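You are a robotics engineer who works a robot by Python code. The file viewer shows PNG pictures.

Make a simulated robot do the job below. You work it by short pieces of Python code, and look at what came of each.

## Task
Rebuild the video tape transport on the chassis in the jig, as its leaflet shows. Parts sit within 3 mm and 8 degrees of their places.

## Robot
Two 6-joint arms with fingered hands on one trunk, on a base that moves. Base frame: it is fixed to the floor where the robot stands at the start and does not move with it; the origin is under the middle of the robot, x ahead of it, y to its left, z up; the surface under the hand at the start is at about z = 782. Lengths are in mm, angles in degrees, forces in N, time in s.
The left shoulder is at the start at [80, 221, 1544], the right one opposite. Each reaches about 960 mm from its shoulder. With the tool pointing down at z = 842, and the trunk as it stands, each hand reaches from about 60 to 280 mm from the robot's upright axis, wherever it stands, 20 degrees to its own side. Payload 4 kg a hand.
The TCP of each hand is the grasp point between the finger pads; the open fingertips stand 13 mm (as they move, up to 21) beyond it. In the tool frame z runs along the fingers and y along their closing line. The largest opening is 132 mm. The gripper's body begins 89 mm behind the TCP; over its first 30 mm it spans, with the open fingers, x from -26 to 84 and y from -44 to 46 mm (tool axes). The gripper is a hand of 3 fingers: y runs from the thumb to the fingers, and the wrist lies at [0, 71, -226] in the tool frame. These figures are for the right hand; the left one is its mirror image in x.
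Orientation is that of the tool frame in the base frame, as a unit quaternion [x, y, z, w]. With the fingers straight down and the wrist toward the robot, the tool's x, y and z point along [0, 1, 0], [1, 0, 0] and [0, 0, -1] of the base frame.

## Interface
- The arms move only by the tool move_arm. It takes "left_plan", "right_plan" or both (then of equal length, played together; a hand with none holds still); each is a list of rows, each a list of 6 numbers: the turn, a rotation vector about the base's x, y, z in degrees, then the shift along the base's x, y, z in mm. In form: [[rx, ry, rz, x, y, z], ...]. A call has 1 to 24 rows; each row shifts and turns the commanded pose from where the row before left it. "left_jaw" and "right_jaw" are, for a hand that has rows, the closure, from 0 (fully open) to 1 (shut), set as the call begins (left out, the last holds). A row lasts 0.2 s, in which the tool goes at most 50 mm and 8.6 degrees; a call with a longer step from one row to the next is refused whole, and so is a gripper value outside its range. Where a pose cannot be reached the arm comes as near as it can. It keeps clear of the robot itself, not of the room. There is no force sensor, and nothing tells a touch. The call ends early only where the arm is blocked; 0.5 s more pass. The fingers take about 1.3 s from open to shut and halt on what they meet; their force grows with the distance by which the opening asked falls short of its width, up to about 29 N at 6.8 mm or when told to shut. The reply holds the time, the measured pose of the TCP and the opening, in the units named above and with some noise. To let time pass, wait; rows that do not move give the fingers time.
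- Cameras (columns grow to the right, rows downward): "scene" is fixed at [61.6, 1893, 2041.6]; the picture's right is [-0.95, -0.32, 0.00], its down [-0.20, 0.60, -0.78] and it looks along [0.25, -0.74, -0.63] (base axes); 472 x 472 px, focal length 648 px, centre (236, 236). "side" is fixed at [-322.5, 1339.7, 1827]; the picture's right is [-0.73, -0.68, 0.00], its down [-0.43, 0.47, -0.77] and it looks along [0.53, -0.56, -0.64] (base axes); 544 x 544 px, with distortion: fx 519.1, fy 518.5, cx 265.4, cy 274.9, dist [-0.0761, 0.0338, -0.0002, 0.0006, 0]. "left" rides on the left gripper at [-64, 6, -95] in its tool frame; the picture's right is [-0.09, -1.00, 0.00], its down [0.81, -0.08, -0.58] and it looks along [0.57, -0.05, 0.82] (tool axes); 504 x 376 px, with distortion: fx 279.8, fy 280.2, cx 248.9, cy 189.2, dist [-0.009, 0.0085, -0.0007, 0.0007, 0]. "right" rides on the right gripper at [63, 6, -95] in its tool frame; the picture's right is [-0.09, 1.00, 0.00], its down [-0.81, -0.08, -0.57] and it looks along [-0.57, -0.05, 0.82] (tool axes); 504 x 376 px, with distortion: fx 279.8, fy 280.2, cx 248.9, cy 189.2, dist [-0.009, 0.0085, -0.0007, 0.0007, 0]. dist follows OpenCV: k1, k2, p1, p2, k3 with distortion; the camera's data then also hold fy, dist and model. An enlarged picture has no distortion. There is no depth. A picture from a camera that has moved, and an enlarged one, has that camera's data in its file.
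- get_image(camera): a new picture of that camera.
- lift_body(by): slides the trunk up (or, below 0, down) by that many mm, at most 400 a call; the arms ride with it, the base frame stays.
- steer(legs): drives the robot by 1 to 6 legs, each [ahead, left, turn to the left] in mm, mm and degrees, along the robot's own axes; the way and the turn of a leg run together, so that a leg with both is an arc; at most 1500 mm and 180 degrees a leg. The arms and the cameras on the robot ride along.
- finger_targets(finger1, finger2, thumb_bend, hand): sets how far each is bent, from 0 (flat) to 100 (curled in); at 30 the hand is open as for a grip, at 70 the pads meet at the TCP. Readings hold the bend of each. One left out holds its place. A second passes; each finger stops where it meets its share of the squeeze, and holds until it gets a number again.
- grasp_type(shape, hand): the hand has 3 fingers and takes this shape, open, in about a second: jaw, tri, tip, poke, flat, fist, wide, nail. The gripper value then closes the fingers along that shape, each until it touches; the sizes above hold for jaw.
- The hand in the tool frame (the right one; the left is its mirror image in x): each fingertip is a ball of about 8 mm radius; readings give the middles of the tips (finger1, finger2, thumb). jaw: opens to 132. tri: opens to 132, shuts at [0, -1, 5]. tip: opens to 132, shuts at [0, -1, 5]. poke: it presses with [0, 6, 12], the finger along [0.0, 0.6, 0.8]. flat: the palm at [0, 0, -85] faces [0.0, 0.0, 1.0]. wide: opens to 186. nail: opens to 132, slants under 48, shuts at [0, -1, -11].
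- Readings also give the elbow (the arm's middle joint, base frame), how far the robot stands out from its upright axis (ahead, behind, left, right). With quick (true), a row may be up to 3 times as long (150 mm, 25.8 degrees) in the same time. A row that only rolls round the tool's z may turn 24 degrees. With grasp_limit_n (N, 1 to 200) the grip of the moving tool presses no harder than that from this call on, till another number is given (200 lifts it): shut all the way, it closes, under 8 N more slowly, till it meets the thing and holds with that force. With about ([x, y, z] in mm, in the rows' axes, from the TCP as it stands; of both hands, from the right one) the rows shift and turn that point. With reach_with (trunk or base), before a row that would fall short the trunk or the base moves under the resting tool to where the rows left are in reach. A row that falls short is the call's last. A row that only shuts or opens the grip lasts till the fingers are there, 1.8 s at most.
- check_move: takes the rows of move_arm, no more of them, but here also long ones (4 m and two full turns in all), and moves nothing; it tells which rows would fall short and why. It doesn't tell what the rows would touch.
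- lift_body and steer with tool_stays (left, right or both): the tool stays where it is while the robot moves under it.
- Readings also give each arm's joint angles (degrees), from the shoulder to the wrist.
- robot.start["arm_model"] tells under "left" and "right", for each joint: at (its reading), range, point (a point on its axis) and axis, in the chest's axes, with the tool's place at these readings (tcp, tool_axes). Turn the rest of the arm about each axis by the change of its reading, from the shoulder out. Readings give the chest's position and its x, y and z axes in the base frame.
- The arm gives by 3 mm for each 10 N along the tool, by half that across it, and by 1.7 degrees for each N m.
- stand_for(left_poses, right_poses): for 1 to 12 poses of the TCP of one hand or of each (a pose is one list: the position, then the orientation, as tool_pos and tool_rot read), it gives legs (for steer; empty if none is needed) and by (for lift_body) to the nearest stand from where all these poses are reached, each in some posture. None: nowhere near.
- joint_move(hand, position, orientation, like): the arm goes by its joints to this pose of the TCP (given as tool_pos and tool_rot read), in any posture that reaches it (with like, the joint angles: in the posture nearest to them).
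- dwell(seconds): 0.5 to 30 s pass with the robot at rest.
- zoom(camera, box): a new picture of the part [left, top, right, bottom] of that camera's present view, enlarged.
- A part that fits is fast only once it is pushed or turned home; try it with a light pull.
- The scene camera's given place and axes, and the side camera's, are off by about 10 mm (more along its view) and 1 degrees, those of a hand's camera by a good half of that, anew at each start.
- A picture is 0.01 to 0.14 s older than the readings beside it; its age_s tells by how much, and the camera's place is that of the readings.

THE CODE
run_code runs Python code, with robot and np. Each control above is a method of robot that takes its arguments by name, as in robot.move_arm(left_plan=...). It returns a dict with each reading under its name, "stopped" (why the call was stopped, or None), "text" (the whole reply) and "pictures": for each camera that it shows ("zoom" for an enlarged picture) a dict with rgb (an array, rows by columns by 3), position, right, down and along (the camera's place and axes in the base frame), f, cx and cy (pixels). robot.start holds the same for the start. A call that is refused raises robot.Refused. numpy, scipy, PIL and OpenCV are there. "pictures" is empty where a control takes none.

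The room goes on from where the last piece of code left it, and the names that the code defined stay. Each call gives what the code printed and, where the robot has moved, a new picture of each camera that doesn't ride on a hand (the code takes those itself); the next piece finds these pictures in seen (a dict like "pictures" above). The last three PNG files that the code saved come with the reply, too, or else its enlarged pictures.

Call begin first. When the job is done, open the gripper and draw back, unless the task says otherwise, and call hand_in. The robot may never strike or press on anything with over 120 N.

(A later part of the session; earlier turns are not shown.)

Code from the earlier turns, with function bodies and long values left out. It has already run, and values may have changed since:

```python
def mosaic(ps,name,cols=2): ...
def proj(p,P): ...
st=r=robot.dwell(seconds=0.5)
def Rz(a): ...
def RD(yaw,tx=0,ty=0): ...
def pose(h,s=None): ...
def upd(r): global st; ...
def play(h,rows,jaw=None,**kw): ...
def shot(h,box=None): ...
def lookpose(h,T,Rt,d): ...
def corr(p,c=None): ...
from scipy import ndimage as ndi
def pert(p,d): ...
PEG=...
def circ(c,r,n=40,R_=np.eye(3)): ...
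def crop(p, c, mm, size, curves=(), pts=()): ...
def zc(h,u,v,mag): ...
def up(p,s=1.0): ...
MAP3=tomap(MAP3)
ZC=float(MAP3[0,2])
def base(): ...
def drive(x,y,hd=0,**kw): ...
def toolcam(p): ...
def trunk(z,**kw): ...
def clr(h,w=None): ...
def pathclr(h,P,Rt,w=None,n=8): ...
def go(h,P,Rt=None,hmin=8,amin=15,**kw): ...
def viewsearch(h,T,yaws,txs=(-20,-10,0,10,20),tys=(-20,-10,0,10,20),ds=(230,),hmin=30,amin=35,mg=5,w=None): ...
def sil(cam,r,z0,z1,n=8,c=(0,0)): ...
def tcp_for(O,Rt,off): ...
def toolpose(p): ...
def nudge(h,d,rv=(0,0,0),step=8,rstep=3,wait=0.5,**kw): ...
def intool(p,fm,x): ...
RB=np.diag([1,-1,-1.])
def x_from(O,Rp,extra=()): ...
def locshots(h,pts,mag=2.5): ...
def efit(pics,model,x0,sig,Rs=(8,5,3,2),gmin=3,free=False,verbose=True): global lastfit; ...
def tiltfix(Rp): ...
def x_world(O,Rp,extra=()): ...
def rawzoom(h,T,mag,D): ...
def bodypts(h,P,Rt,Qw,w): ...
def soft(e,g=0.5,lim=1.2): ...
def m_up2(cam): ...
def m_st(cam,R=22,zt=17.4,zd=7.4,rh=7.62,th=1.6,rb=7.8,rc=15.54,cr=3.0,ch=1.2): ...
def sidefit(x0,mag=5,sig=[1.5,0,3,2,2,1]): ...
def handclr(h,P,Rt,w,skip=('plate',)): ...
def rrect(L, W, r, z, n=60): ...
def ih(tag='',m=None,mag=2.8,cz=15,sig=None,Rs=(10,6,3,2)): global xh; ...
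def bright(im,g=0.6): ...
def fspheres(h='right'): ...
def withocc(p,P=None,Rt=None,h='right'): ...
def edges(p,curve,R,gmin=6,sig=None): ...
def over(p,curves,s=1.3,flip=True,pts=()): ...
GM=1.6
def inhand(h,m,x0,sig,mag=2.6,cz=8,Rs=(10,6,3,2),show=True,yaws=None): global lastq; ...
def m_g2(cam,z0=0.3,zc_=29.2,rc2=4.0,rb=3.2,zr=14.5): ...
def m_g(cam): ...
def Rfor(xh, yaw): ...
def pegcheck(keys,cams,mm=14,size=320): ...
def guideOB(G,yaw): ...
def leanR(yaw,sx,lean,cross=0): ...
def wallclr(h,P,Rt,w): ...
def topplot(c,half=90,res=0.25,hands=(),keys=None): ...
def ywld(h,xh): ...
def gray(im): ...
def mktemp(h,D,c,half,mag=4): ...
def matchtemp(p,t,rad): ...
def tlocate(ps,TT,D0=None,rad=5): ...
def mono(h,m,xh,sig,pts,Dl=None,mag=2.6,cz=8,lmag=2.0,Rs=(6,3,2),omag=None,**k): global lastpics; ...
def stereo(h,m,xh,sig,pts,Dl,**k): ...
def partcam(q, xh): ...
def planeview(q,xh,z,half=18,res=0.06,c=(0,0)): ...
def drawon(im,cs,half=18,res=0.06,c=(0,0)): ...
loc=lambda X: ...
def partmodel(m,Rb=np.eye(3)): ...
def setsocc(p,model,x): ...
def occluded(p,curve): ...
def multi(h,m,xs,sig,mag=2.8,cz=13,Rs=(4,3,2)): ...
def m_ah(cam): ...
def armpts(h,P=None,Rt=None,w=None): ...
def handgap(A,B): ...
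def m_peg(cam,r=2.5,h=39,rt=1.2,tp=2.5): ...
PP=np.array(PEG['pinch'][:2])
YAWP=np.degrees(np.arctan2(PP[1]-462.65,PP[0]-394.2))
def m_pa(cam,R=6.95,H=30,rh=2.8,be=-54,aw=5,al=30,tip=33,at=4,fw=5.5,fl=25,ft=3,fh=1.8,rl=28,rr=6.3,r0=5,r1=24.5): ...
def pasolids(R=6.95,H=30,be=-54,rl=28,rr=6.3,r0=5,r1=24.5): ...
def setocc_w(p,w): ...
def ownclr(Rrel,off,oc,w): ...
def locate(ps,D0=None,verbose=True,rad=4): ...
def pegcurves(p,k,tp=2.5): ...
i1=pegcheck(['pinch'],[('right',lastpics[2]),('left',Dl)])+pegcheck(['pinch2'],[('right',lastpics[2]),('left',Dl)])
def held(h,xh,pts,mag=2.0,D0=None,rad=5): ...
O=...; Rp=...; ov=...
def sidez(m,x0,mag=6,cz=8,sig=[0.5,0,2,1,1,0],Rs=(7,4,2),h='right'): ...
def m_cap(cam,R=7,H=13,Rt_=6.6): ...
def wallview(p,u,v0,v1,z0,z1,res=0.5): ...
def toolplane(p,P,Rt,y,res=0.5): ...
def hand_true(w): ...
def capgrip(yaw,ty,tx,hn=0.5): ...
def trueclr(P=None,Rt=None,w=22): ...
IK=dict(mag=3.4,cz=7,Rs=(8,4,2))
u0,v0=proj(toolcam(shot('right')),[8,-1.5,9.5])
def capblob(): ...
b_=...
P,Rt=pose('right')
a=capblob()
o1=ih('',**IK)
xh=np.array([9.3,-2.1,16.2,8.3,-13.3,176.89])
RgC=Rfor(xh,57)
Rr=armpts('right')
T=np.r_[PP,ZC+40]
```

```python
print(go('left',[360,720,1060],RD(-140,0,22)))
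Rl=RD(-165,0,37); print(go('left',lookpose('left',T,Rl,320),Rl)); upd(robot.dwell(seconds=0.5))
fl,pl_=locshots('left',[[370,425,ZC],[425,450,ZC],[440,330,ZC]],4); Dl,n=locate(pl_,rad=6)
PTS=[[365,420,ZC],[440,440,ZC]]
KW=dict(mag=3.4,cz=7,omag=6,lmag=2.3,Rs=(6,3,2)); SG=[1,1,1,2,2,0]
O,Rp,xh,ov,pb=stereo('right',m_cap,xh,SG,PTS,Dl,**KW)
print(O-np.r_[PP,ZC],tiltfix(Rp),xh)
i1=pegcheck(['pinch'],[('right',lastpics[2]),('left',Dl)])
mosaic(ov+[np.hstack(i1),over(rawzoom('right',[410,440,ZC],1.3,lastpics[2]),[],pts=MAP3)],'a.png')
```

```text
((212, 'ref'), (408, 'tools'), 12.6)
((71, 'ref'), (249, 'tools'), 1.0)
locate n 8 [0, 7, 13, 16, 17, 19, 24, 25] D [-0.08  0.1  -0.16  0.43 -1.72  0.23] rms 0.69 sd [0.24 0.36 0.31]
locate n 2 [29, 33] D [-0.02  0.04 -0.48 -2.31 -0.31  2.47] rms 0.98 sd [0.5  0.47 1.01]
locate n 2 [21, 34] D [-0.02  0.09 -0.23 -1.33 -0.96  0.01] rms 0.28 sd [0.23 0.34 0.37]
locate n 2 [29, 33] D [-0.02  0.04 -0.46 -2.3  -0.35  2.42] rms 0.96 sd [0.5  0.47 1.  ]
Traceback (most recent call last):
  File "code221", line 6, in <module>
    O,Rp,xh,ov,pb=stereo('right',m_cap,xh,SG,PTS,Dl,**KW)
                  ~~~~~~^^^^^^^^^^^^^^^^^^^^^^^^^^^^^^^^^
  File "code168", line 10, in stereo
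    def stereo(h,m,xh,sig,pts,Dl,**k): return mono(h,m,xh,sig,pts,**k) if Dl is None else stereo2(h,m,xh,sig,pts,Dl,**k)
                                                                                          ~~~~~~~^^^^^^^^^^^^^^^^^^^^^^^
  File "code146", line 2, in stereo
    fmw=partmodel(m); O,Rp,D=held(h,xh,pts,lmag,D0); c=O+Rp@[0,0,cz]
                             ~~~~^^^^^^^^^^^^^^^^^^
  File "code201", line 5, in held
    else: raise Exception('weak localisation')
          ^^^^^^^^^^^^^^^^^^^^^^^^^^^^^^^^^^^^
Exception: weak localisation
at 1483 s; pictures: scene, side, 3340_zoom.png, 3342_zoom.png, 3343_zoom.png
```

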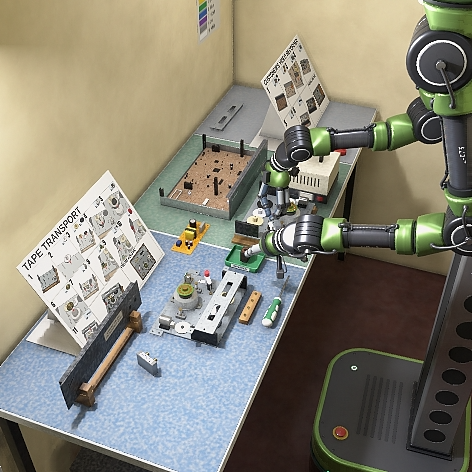

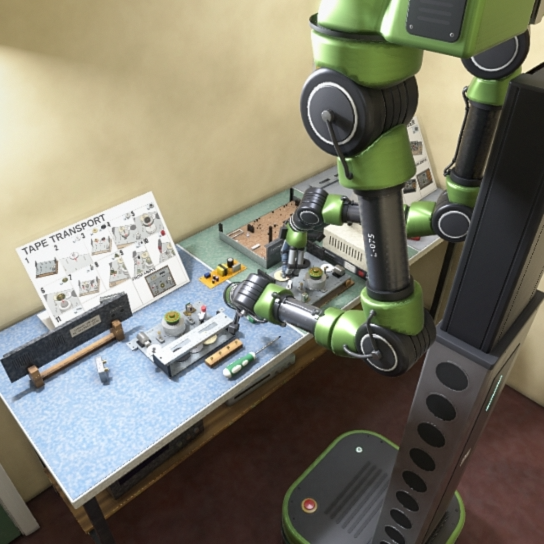

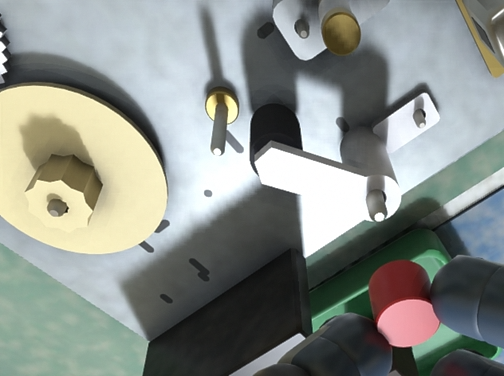

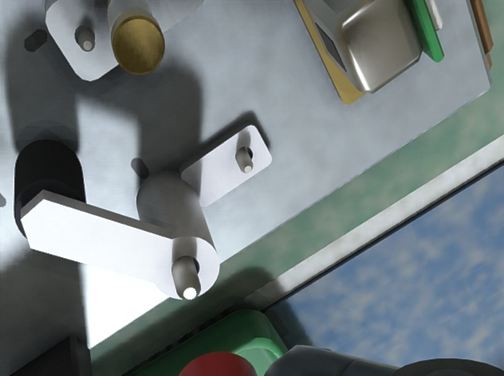

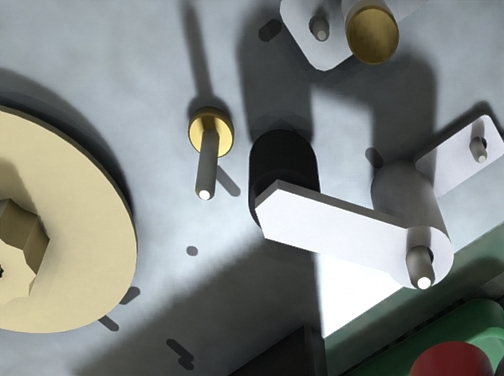

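```python
import inspect
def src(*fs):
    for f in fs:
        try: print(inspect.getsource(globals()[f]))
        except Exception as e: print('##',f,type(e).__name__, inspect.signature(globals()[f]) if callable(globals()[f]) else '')
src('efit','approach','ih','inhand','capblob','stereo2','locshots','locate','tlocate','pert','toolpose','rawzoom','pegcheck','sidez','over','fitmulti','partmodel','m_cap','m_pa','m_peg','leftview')
```

```text
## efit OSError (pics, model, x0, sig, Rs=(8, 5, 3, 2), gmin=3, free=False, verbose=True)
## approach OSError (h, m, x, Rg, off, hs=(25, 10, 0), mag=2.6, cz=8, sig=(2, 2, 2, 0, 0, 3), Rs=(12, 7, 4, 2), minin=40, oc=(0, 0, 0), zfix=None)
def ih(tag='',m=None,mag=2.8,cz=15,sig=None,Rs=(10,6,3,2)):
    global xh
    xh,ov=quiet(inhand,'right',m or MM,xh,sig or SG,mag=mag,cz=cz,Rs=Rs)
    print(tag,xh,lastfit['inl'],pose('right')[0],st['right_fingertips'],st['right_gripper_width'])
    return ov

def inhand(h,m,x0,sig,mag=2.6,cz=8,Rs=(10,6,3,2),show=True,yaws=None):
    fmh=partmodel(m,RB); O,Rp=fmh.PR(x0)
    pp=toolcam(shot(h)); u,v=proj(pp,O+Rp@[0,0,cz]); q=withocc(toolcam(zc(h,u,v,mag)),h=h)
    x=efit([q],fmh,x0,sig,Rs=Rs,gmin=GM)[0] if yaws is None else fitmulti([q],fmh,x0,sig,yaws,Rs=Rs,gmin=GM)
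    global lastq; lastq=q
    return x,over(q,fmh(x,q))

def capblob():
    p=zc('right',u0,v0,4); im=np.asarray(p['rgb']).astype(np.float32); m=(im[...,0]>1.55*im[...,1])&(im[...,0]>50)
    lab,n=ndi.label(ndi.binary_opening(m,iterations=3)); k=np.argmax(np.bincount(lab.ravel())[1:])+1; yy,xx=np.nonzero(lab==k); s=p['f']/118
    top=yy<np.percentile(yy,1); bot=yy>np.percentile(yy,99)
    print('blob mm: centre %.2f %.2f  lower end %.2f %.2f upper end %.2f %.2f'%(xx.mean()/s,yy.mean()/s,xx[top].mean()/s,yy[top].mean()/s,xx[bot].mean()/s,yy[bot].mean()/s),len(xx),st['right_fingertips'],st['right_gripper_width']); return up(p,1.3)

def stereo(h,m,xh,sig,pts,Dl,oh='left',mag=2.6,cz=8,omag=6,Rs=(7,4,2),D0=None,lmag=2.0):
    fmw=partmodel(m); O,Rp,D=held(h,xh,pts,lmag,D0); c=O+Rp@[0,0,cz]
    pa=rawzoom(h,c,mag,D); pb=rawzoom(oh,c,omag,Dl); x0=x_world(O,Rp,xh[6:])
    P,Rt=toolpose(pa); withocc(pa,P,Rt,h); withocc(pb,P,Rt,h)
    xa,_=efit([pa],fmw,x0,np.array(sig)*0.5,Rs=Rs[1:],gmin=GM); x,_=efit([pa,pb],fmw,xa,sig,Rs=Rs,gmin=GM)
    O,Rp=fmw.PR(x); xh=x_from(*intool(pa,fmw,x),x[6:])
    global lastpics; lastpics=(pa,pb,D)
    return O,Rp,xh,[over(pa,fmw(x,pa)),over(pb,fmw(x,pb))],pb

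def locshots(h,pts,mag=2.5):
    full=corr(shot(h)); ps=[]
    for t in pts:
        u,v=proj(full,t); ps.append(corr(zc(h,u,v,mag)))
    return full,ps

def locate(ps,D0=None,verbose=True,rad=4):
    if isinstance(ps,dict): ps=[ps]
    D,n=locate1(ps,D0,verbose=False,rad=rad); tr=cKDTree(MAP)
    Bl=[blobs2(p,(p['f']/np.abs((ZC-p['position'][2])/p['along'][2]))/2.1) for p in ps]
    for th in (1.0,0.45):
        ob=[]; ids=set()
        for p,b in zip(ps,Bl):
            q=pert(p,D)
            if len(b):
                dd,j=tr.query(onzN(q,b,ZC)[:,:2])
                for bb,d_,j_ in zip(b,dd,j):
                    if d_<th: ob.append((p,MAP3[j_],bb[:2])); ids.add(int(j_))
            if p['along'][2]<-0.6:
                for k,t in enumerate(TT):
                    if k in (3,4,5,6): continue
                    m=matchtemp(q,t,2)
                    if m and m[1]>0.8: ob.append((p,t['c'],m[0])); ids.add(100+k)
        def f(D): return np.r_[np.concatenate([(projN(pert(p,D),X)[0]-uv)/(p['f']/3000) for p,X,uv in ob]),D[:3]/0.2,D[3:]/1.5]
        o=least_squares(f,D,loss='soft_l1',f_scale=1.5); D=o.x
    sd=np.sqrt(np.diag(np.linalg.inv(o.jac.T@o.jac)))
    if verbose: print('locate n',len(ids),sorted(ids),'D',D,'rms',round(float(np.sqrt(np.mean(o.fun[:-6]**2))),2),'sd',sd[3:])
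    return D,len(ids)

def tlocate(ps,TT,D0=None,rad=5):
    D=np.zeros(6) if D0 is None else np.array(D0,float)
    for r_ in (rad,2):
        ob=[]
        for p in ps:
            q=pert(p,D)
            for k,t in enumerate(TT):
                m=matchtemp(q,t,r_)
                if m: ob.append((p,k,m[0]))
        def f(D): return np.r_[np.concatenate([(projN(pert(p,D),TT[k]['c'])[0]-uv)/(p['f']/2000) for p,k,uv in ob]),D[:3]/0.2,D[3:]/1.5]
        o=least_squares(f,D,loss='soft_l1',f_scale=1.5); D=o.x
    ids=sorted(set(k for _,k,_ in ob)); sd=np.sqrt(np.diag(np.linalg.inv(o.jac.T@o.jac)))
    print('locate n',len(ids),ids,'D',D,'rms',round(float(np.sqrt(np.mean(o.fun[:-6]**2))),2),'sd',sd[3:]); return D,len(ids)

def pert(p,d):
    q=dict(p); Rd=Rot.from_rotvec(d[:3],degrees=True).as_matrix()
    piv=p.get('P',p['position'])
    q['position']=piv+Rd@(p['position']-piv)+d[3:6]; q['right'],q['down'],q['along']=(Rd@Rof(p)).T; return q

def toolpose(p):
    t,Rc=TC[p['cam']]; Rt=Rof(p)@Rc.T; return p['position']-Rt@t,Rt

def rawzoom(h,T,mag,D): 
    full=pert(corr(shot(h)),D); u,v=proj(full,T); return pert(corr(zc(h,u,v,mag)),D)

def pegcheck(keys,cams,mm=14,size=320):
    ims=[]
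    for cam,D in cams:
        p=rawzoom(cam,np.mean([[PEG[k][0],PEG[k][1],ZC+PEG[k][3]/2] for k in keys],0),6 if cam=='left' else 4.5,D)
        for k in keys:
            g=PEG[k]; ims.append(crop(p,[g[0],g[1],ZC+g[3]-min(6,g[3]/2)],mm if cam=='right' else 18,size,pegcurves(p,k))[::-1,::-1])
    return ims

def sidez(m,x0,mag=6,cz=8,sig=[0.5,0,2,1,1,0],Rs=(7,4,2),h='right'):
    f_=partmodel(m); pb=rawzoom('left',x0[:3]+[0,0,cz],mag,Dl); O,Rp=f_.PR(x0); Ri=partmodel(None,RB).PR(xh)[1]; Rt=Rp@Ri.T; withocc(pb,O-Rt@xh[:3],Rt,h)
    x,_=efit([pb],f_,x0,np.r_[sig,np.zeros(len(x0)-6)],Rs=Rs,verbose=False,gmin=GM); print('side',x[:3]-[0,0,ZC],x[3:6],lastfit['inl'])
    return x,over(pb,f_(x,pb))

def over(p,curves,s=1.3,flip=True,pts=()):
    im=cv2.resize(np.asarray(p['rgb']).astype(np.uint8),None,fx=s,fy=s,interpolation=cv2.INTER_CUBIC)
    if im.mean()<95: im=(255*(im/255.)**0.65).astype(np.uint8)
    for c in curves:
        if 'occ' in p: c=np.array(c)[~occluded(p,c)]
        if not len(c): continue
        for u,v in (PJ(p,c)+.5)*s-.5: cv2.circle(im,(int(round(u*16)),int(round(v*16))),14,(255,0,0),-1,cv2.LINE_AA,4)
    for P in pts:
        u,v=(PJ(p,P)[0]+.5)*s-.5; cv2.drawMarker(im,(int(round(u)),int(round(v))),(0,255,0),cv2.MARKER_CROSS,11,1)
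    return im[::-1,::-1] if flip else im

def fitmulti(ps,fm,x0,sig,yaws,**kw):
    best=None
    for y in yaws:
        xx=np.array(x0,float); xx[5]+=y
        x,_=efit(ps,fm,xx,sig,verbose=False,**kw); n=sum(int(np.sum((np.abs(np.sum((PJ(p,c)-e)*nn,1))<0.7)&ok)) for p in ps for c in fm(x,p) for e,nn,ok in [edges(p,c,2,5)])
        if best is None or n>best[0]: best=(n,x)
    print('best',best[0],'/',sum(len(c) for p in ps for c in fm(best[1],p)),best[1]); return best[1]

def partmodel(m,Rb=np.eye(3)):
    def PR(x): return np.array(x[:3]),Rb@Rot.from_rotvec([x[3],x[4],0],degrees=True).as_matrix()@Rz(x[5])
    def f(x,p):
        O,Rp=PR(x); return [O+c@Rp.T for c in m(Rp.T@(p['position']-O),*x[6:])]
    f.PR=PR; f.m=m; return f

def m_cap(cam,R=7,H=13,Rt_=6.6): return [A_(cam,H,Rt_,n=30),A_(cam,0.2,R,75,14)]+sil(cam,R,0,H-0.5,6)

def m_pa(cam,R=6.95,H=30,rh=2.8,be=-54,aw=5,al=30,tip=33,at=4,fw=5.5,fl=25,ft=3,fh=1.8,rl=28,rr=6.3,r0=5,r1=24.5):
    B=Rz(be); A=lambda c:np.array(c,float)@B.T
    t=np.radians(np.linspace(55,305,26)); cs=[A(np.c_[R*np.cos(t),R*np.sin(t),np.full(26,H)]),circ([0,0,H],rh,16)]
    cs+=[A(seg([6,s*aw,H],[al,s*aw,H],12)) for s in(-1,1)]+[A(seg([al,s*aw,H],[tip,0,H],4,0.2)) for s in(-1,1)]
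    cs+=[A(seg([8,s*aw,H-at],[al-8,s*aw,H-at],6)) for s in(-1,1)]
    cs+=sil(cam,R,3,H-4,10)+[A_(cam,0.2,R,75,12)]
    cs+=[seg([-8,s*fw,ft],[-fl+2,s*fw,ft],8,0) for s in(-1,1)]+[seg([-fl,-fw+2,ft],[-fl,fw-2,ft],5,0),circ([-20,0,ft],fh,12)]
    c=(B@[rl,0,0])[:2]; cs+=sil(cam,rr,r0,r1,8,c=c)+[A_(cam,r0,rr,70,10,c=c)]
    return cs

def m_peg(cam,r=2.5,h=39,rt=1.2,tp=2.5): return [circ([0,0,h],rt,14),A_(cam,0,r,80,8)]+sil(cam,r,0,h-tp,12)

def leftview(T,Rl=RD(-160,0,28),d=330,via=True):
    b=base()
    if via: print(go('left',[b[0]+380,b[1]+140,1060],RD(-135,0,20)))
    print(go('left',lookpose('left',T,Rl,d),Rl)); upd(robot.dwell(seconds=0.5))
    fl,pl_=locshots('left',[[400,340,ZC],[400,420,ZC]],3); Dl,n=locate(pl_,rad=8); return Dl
at 1483 s; pictures: none, as the robot has not moved
```

```python
print(pose('right'),pose('left'),base(),xh,Dl,PP,PEG.keys(), PEG)
fr=corr(shot('right')); fl_=corr(shot('left'))
Tp=np.array([PP[0],PP[1],ZC+38.9])
pa=rawzoom('right',Tp+[0,0,10],2.2,np.zeros(6)); pb=rawzoom('left',Tp+[0,0,12],4,Dl)
xpa=np.r_[PP[0],PP[1],ZC,0,0,YAWP]
fpa=partmodel(m_pa)
mosaic([up(fr,1.3),up(fl_,1.3),over(pa,fpa(xpa,pa),flip=False,pts=[Tp]),over(pb,fpa(xpa,pb),flip=False,pts=[Tp])],2) if False else None
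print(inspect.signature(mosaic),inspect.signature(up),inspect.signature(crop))
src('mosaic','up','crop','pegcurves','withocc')
```

```text
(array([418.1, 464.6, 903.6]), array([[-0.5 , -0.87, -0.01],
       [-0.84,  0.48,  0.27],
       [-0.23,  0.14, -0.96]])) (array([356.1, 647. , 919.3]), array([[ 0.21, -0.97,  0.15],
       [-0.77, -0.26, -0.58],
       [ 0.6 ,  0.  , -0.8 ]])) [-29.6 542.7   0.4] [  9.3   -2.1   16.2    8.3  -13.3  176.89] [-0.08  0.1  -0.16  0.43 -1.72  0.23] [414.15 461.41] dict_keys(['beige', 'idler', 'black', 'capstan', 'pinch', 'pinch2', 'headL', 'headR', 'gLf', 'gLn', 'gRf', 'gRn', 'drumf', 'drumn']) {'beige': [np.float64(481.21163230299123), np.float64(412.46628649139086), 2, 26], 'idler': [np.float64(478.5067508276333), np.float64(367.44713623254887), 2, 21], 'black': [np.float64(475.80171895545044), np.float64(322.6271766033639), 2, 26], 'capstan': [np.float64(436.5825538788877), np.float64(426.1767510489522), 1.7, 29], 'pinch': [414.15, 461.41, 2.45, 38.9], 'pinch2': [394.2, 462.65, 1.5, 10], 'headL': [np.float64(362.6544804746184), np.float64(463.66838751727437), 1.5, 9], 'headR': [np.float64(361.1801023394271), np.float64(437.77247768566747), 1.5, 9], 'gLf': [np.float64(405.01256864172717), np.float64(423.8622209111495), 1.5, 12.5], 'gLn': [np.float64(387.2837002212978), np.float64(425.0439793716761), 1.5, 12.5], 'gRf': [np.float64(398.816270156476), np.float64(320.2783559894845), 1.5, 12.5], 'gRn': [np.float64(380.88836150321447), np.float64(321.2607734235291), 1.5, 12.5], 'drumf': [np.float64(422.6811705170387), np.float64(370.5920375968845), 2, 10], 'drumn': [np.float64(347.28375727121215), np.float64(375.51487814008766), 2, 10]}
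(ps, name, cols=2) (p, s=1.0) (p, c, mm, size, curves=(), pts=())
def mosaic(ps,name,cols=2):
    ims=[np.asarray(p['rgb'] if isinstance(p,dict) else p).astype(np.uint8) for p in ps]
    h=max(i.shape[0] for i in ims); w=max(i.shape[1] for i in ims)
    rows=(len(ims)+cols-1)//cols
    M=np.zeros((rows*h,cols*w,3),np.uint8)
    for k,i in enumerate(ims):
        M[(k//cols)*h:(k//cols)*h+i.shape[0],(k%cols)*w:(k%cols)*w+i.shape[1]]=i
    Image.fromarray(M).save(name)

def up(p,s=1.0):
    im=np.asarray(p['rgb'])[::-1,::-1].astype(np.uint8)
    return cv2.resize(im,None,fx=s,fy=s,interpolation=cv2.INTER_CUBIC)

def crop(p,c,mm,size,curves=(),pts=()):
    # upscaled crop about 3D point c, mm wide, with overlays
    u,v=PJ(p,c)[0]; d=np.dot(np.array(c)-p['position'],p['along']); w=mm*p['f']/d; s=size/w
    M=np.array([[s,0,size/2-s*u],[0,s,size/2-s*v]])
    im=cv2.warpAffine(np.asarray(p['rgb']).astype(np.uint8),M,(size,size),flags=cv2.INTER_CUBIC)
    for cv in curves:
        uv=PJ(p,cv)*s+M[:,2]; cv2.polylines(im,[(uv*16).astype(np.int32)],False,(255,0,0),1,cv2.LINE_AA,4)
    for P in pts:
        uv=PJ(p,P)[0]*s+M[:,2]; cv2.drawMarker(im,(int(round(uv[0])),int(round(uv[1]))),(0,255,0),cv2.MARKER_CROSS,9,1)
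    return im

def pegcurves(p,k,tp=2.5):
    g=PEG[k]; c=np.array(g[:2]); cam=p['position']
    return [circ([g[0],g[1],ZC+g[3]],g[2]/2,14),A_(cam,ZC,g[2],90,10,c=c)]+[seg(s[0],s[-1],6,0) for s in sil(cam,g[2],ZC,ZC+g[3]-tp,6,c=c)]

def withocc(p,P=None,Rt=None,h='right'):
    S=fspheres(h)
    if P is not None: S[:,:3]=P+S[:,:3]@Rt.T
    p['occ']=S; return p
at 1483 s; pictures: 3348_zoom.png, 3350_zoom.png
```

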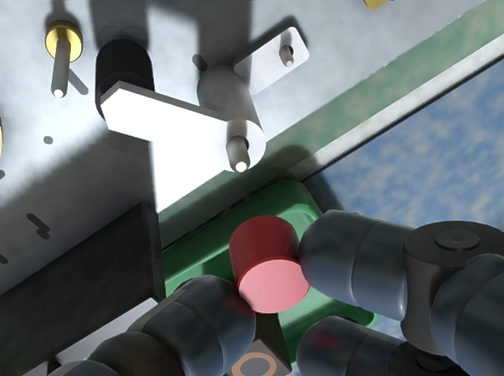

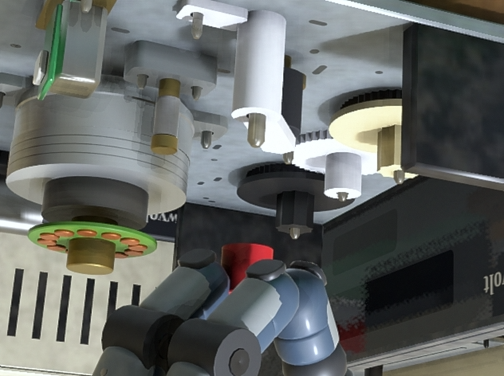

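```python
O0=np.array([PP[0],PP[1],ZC])
def pegc(cam,k,z0,tp=2.5):
    g=PEG[k]; c=np.array(g[:2])-O0[:2]
    return [circ([c[0],c[1],g[3]],g[2]/2,14)]+sil(cam,g[2],z0,g[3]-tp,6,c=c)
def m_sc(cam):
    B=Rz(YAWP); cs=[np.array(c)@B.T for c in m_pa(B.T@cam)[:8]]
    cs+=pegc(cam,'pinch',31)+pegc(cam,'pinch2',4)+pegc(cam,'capstan',6)
    return cs
fsc=partmodel(m_sc)
def scloc(h='right',mag=2.6,x0=None,Rs=(9,5,3,2)):
    full=corr(shot(h)); u,v=proj(full,O0+[6,-10,26]); p=corr(zc(h,u,v,mag)); P,Rt=toolpose(p); withocc(p,P,Rt,h)
    x,_=efit([p],fsc,np.r_[O0,0,0,0] if x0 is None else x0,[1.5,1.5,1.2,0.15,0.15,0.3],Rs=Rs,gmin=GM,verbose=False)
    return x,p,full
x,p,full=scloc(); print(x-np.r_[O0,0,0,0],lastfit['inl'])
mosaic([over(p,fsc(x,p),s=2),over(p,fsc(np.r_[O0,0,0,0],p),s=2)],'a.png')
```

```text
[ 1.24 -0.14 -0.1  -0.03 -1.14 -0.41] 76
at 1483 s; pictures: none, as the robot has not moved
```

```python
import os,glob
print(os.getcwd(), sorted(glob.glob('*.png'),key=os.path.getmtime)[-8:])
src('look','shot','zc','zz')
mosaic([over(p,fsc(x,p),s=2),over(p,fsc(np.r_[O0,0,0,0],p),s=2)],'b1.png')
```

```text
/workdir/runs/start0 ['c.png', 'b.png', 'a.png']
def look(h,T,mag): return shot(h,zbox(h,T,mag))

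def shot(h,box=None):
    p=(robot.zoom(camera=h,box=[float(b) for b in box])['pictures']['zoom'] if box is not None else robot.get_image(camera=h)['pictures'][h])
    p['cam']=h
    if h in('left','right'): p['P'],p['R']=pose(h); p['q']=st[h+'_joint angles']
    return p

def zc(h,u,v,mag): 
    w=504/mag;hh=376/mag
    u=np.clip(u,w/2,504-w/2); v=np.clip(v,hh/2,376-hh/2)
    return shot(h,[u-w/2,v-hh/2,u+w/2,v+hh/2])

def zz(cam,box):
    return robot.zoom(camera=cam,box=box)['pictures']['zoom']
at 1483 s; pictures: none, as the robot has not moved
```

View /workdir/runs/start0/b1.png

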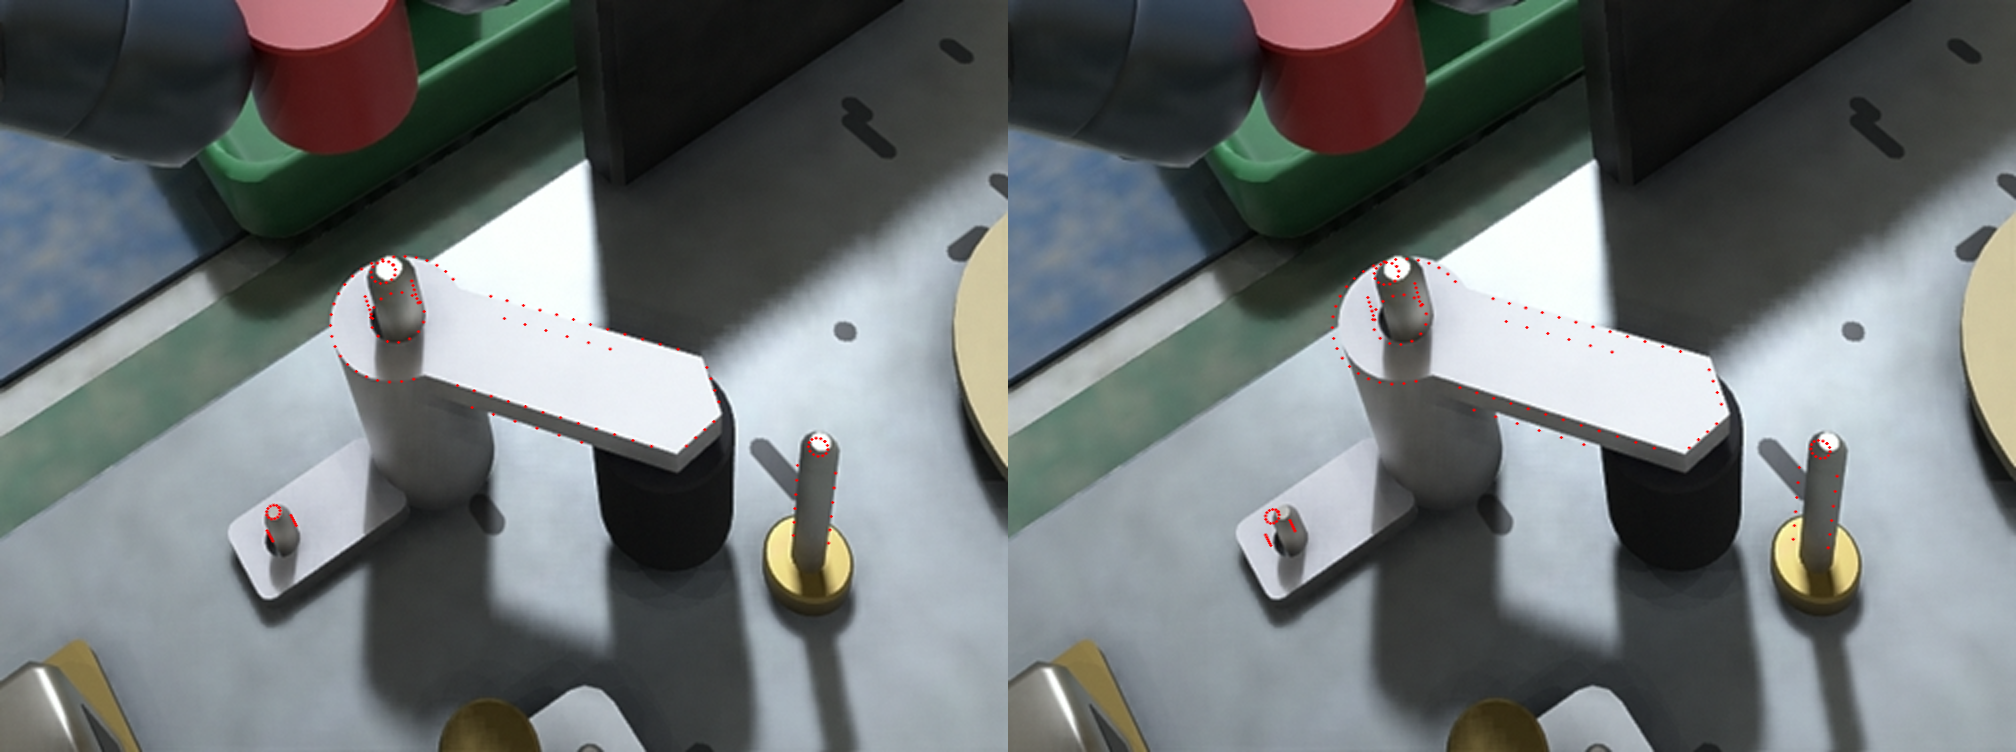

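```python
def scloc(h='right',mag=2.6,Rs=(9,5,3,2),sig=[1.5,1.5,1.0,0,0,0]):
    full=corr(shot(h)); u,v=proj(full,O0+[6,-10,26]); p=corr(zc(h,u,v,mag)); P,Rt=toolpose(p); withocc(p,P,Rt,h)
    x,_=efit([p],fsc,np.r_[O0,0,0,0],sig,Rs=Rs,gmin=GM,verbose=False)
    return x,p,full
for i in range(3):
    x,p,full=scloc(); print(x-np.r_[O0,0,0,0],lastfit['inl'])
fu,ps=locshots('right',[[440,435,ZC],[414,440,ZC]],2.0)
try: print(locate(ps,np.r_[0,0,0,O0-x[:3]],rad=2))
except Exception as e: print(e)
mosaic([over(p,fsc(x,p),s=2)],'a.png',1)
```

```text
[ 0.59 -0.32  0.17  0.    0.    0.  ] 60
[ 0.58 -0.32  0.18  0.    0.    0.  ] 69
[ 0.59 -0.31  0.14  0.    0.    0.  ] 65
locate n 3 [21, 25, 34] D [-0.11  0.22 -0.19 -1.24 -0.9   0.24] rms 1.02 sd [0.21 0.35 0.32]
(array([-0.11,  0.22, -0.19, -1.24, -0.9 ,  0.24]), 3)
at 1483 s; pictures: a.png
```

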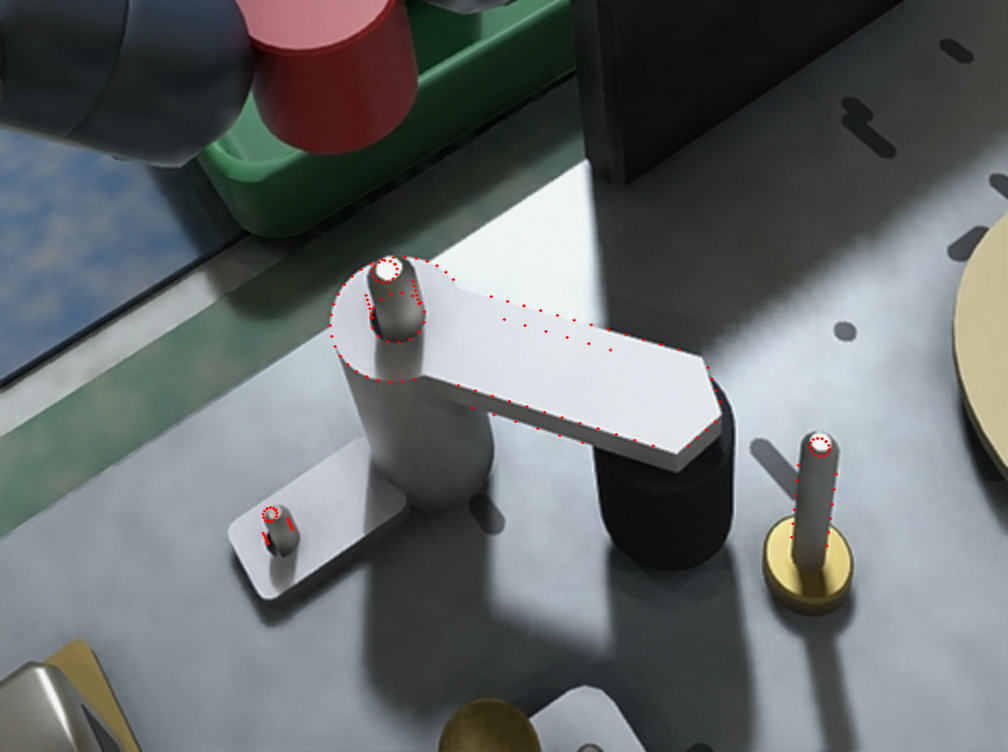

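```python
held_slots=held
def held(h,xh,pts,mag=2.0,D0=None,rad=5):
    x,p,full=scloc(h,Rs=(8,5,3,2)); D=np.r_[0,0,0,O0-x[:3]]
    print('scloc D',D[3:],lastfit['inl'])
    if lastfit['inl']<30 or np.linalg.norm(D[3:])>3: raise Exception('weak localisation')
    global lastsc; lastsc=over(p,fsc(x,p))
    P,Rt=toolpose(pert(full,D))
    return P+Rt@xh[:3],Rt@partmodel(None,RB).PR(xh)[1],D
O,Rp,xh2,ov,pb=stereo('right',m_cap,xh,SG,None,Dl,**KW)
print(O-O0,tiltfix(Rp),xh2,xh,lastfit['inl'])
mosaic(ov,'a.png')
```

```text
scloc D [-0.62  0.29 -0.09] 65
fit [414.09 460.15 886.02  -1.4   -0.48  56.92] inl 22 / 56 med 0.22 sd [0.08 0.16 0.19 0.32 0.39]
fit [414.08 460.   886.1   -1.93  -0.08  56.92] inl 22 / 112 med 0.19 sd [0.06 0.14 0.15 0.25 0.45]
[-0.07 -1.41 69.48] [ 1.93  0.08 -0.  ] [  9.7   -2.3   15.8    9.23 -14.94 176.88] [  9.3   -2.1   16.2    8.3  -13.3  176.89] 22
at 1483 s; pictures: a.png
```

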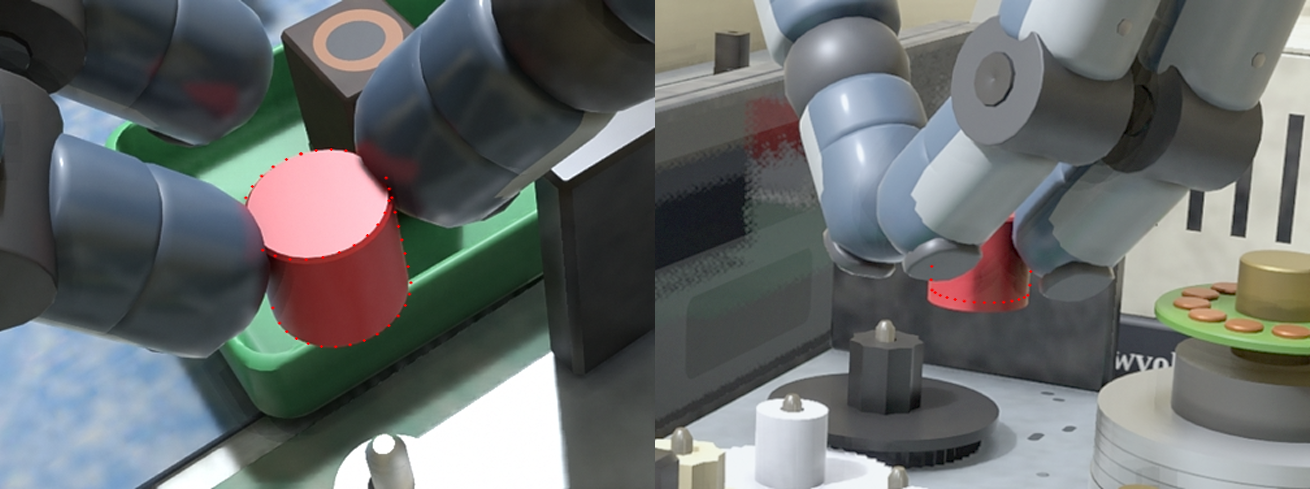

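```python
def redp(p):
    q={k:v for k,v in p.items() if k in ('position','right','down','along','f','cx','cy','fy','dist','model','cam','P','R','q','occ')}
    for k,v in p.items():
        if k not in q and k!='rgb' and not k.startswith('_') and not isinstance(v,np.ndarray): q[k]=v
    im=np.asarray(p['rgb']).astype(np.float32); r=np.clip(128+1.2*(im[...,0]-0.5*(im[...,1]+im[...,2])),0,255)
    q['rgb']=np.repeat(r[...,None],3,2).astype(np.uint8); return q
pa,pb,D=lastpics; print(pa.keys())
fcw=partmodel(m_cap)
x0=x_world(O,Rp,[])
ra,rb=redp(pa),redp(pb)
x1,_=efit([ra,rb],fcw,x0+[0,0.5,-1,0,0,0],[1,1,1,2,2,0],Rs=(8,5,3,2),gmin=GM)
print(x1[:3]-O0,x1[3:])
x2,_=efit([ra,rb],fcw,np.r_[x1,6.9,12.7,6.6],[1,1,1,2,2,0,0.3,0.5,0.3],Rs=(4,3,2),gmin=GM)
print(x2[:3]-O0,x2[3:])
c=x2[:3]+[0,0,6]
mosaic([crop(pa,c,26,500,fcw(x2,pa))[::-1,::-1],crop(pb,c,26,500,fcw(x2,pb))[::-1,::-1],crop(ra,c,26,500)[::-1,::-1],crop(rb,c,26,500)[::-1,::-1]],'a.png')
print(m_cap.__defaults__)
```

```text
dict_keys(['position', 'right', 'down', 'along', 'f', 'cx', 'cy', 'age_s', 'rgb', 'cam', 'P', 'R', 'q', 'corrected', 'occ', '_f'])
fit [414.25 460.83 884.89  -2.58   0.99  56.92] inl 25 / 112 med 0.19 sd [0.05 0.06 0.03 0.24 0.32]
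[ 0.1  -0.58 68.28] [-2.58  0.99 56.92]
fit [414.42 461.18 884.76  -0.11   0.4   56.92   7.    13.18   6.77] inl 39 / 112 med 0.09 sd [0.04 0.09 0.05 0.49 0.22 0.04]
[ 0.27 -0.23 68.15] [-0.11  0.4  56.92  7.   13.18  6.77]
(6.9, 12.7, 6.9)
at 1483 s; pictures: a.png
```

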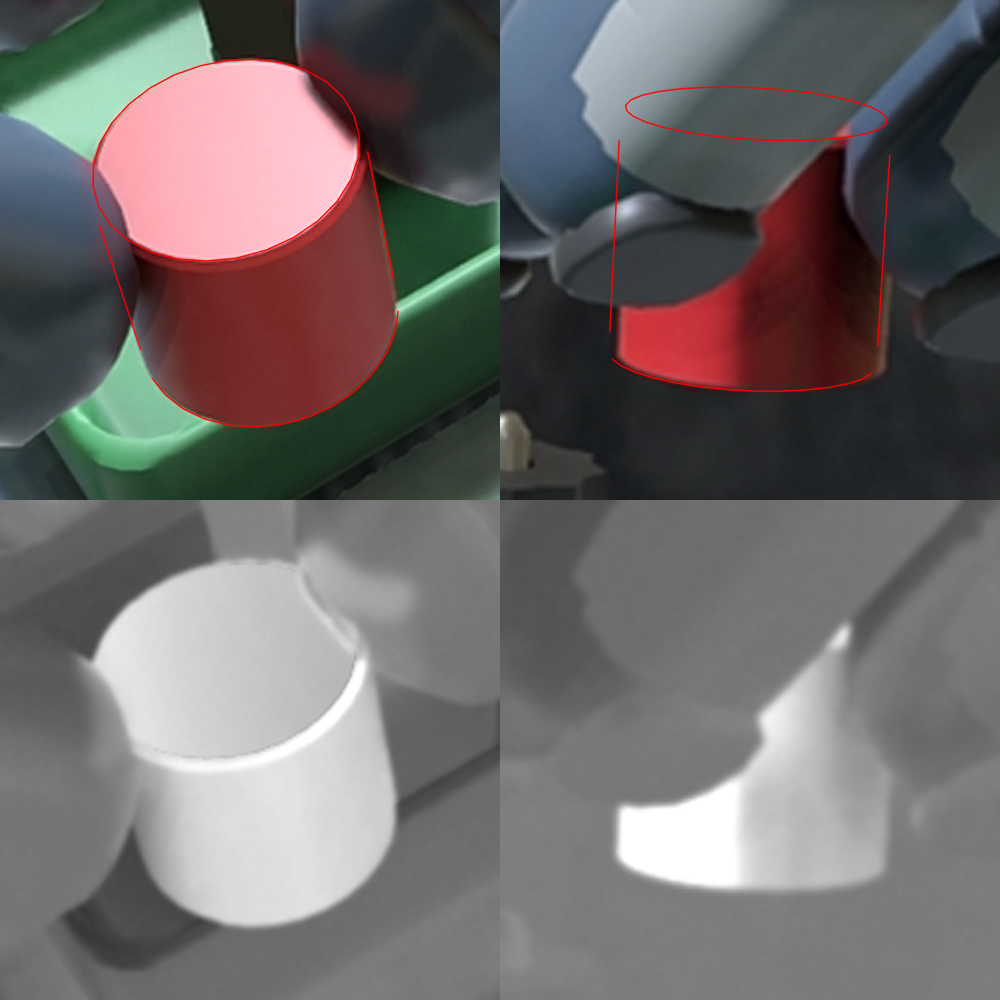

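```python
m_cap.__defaults__=(7.0,13.15,6.75)
xh=x_from(*intool(pa,partmodel(m_cap),x2[:6]),[]); print(xh)
def capmeas(size=480,sig=[0.7,0.7,0.7,1,1,0]):
    global xh,O,Rp,lastpics
    O_,R_,D=held('right',xh,None); c=O_+R_@[0,0,4]
    pa=rawzoom('right',c,3.4,D); pb=rawzoom('left',c-[0,0,4],6,Dl); P,Rt=toolpose(pa); withocc(pa,P,Rt,'right'); withocc(pb,P,Rt,'right')
    x0=x_world(O_,R_,[]); ra,rb=redp(pa),redp(pb)
    x,_=efit([ra,rb],fcw,x0,sig,Rs=(6,3,2),gmin=GM,verbose=False); inl=lastfit['inl']
    O,Rp=fcw.PR(x); old=xh.copy(); xh=x_from(*intool(pa,fcw,x),[]); lastpics=(pa,pb,D)
    print('cap',O-O0,'tilt',tiltfix(Rp)[:2],'inl',inl,'pred',O_-O0,'slip',(xh-old)[:5],'tcp',pose('right')[0],st['right_gripper_width'])
    cc=O+[0,0,0]
    return [crop(pa,cc,38,size,fcw(x,pa)+pegcurves(pa,'pinch')[:1])[::-1,::-1],crop(pb,cc,38,size,fcw(x,pb)+pegcurves(pb,'pinch'))[::-1,::-1]]
print(handclr('right',pose('right')[0]-[0,0,38],pose('right')[1],9,['pinchA']))
nudge('right',[-0.2,0.2,-18],[0,0,0],step=6)
ov=capmeas(); mosaic(ov,'a.png')
```

```text
[  8.85  -2.21  17.4    7.9  -13.59 176.82]
[(3.2, 'p_pinch'), (18.8, 'jig')]
scloc D [0.42 0.14 0.51] 60
cap [-0.47  0.57 49.76] tilt [-0.49 -0.28] inl 37 pred [-0.4  0.6 49.6] slip [ 0.03  0.07 -0.16 -0.16  0.54] tcp [417.1 465.5 885.5] 7.1
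at 1485 s; pictures: scene, side, a.png
```

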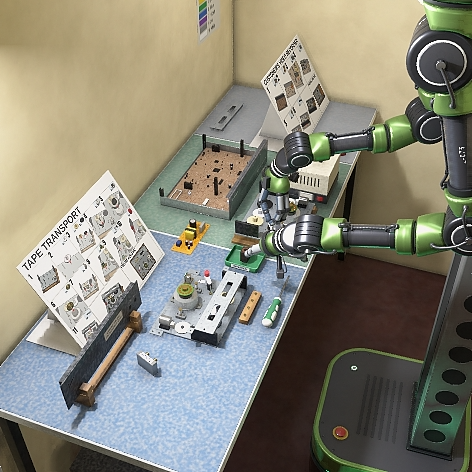

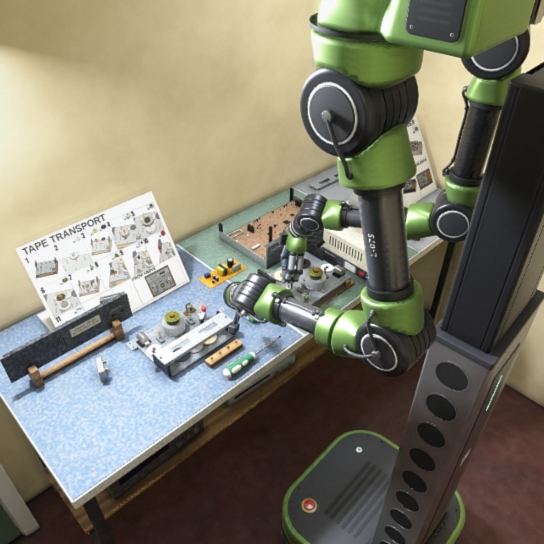

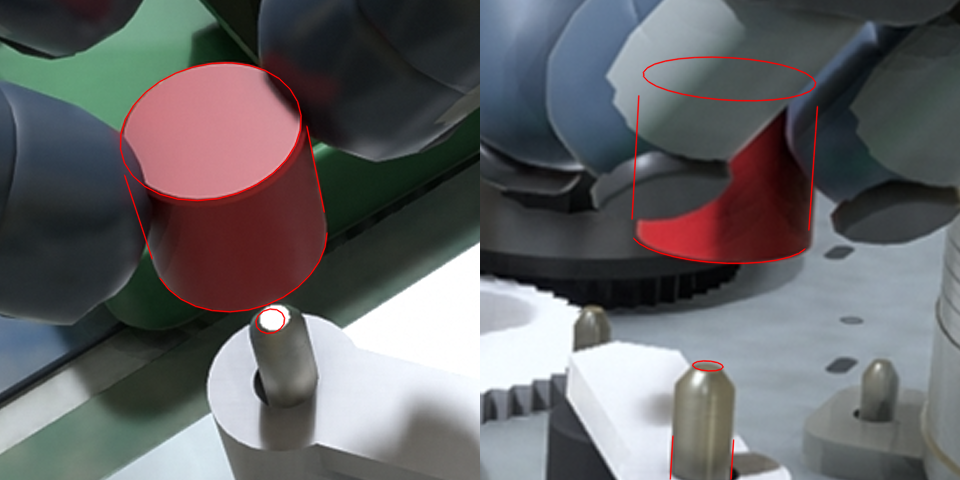

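```python
TG=np.array([0.15,-0.2])
e=O-O0
nudge('right',[TG[0]-e[0],TG[1]-e[1],41.5-e[2]],[0,0,0],step=4)
ov=capmeas(); mosaic(ov+[lastsc],'a.png')
```

```text
scloc D [-0.79 -0.07  1.16] 18
Traceback (most recent call last):
  File "code231", line 4, in <module>
    ov=capmeas(); mosaic(ov+[lastsc],'a.png')
  File "code230", line 5, in capmeas
    O_,R_,D=held('right',xh,None); c=O_+R_@[0,0,4]
            ~~~~^^^^^^^^^^^^^^^^^
  File "code228", line 5, in held
    if lastfit['inl']<30 or np.linalg.norm(D[3:])>3: raise Exception('weak localisation')
                                                     ^^^^^^^^^^^^^^^^^^^^^^^^^^^^^^^^^^^^
Exception: weak localisation
at 1486 s; pictures: scene, side, 3380_zoom.png
```

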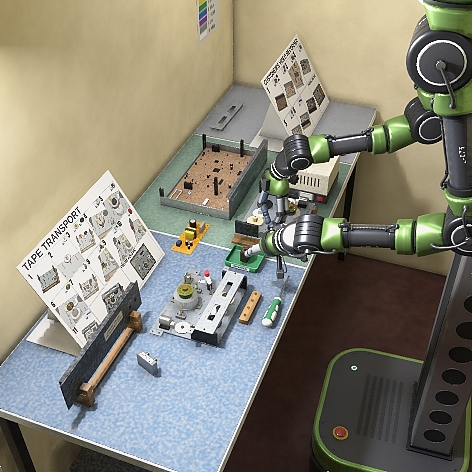

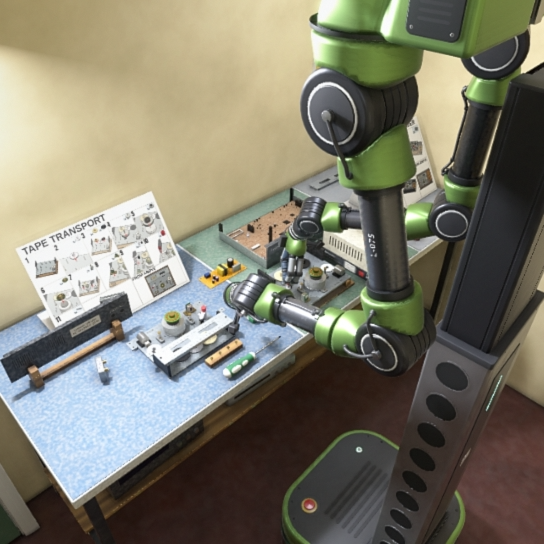

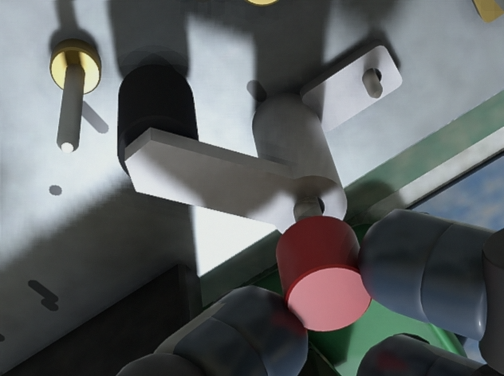

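```python
def m_sc(cam):
    B=Rz(YAWP); cs=m_pa(B.T@cam); cs=[np.array(c)@B.T for c in cs[:1]+cs[2:]]
    cs+=pegc(cam,'pinch2',4)+pegc(cam,'capstan',6)
    return cs
fsc=partmodel(m_sc)
def gam(p,g=0.6):
    q={k:v for k,v in p.items() if k!='_f'}; q['rgb']=(255*(np.asarray(p['rgb'])/255.)**g).astype(np.uint8); return q
def scloc(h='right',mag=2.6,Rs=(8,5,3,2),sig=[1.0,1.0,0.5,0,0,0]):
    full=corr(shot(h)); u,v=proj(full,O0+[6,-10,22]); p=gam(corr(zc(h,u,v,mag))); P,Rt=toolpose(p); withocc(p,P,Rt,h)
    x,_=efit([p],fsc,np.r_[O0,0,0,0],sig,Rs=Rs,gmin=GM*0.6,verbose=False)
    return x,p,full
for i in range(3):
    x,p,full=scloc(); print(x[:3]-O0,lastfit['inl'])
print(GM)
mosaic([over(p,fsc(x,p)+pegcurves(p,'pinch')[:0],s=2)],'a.png',1)
```

```text
[ 0.06 -1.86  2.71] 36
[ 0.24 -1.23  1.59] 32
[ 0.2  -1.31  2.06] 41
1.6
at 1486 s; pictures: a.png
```

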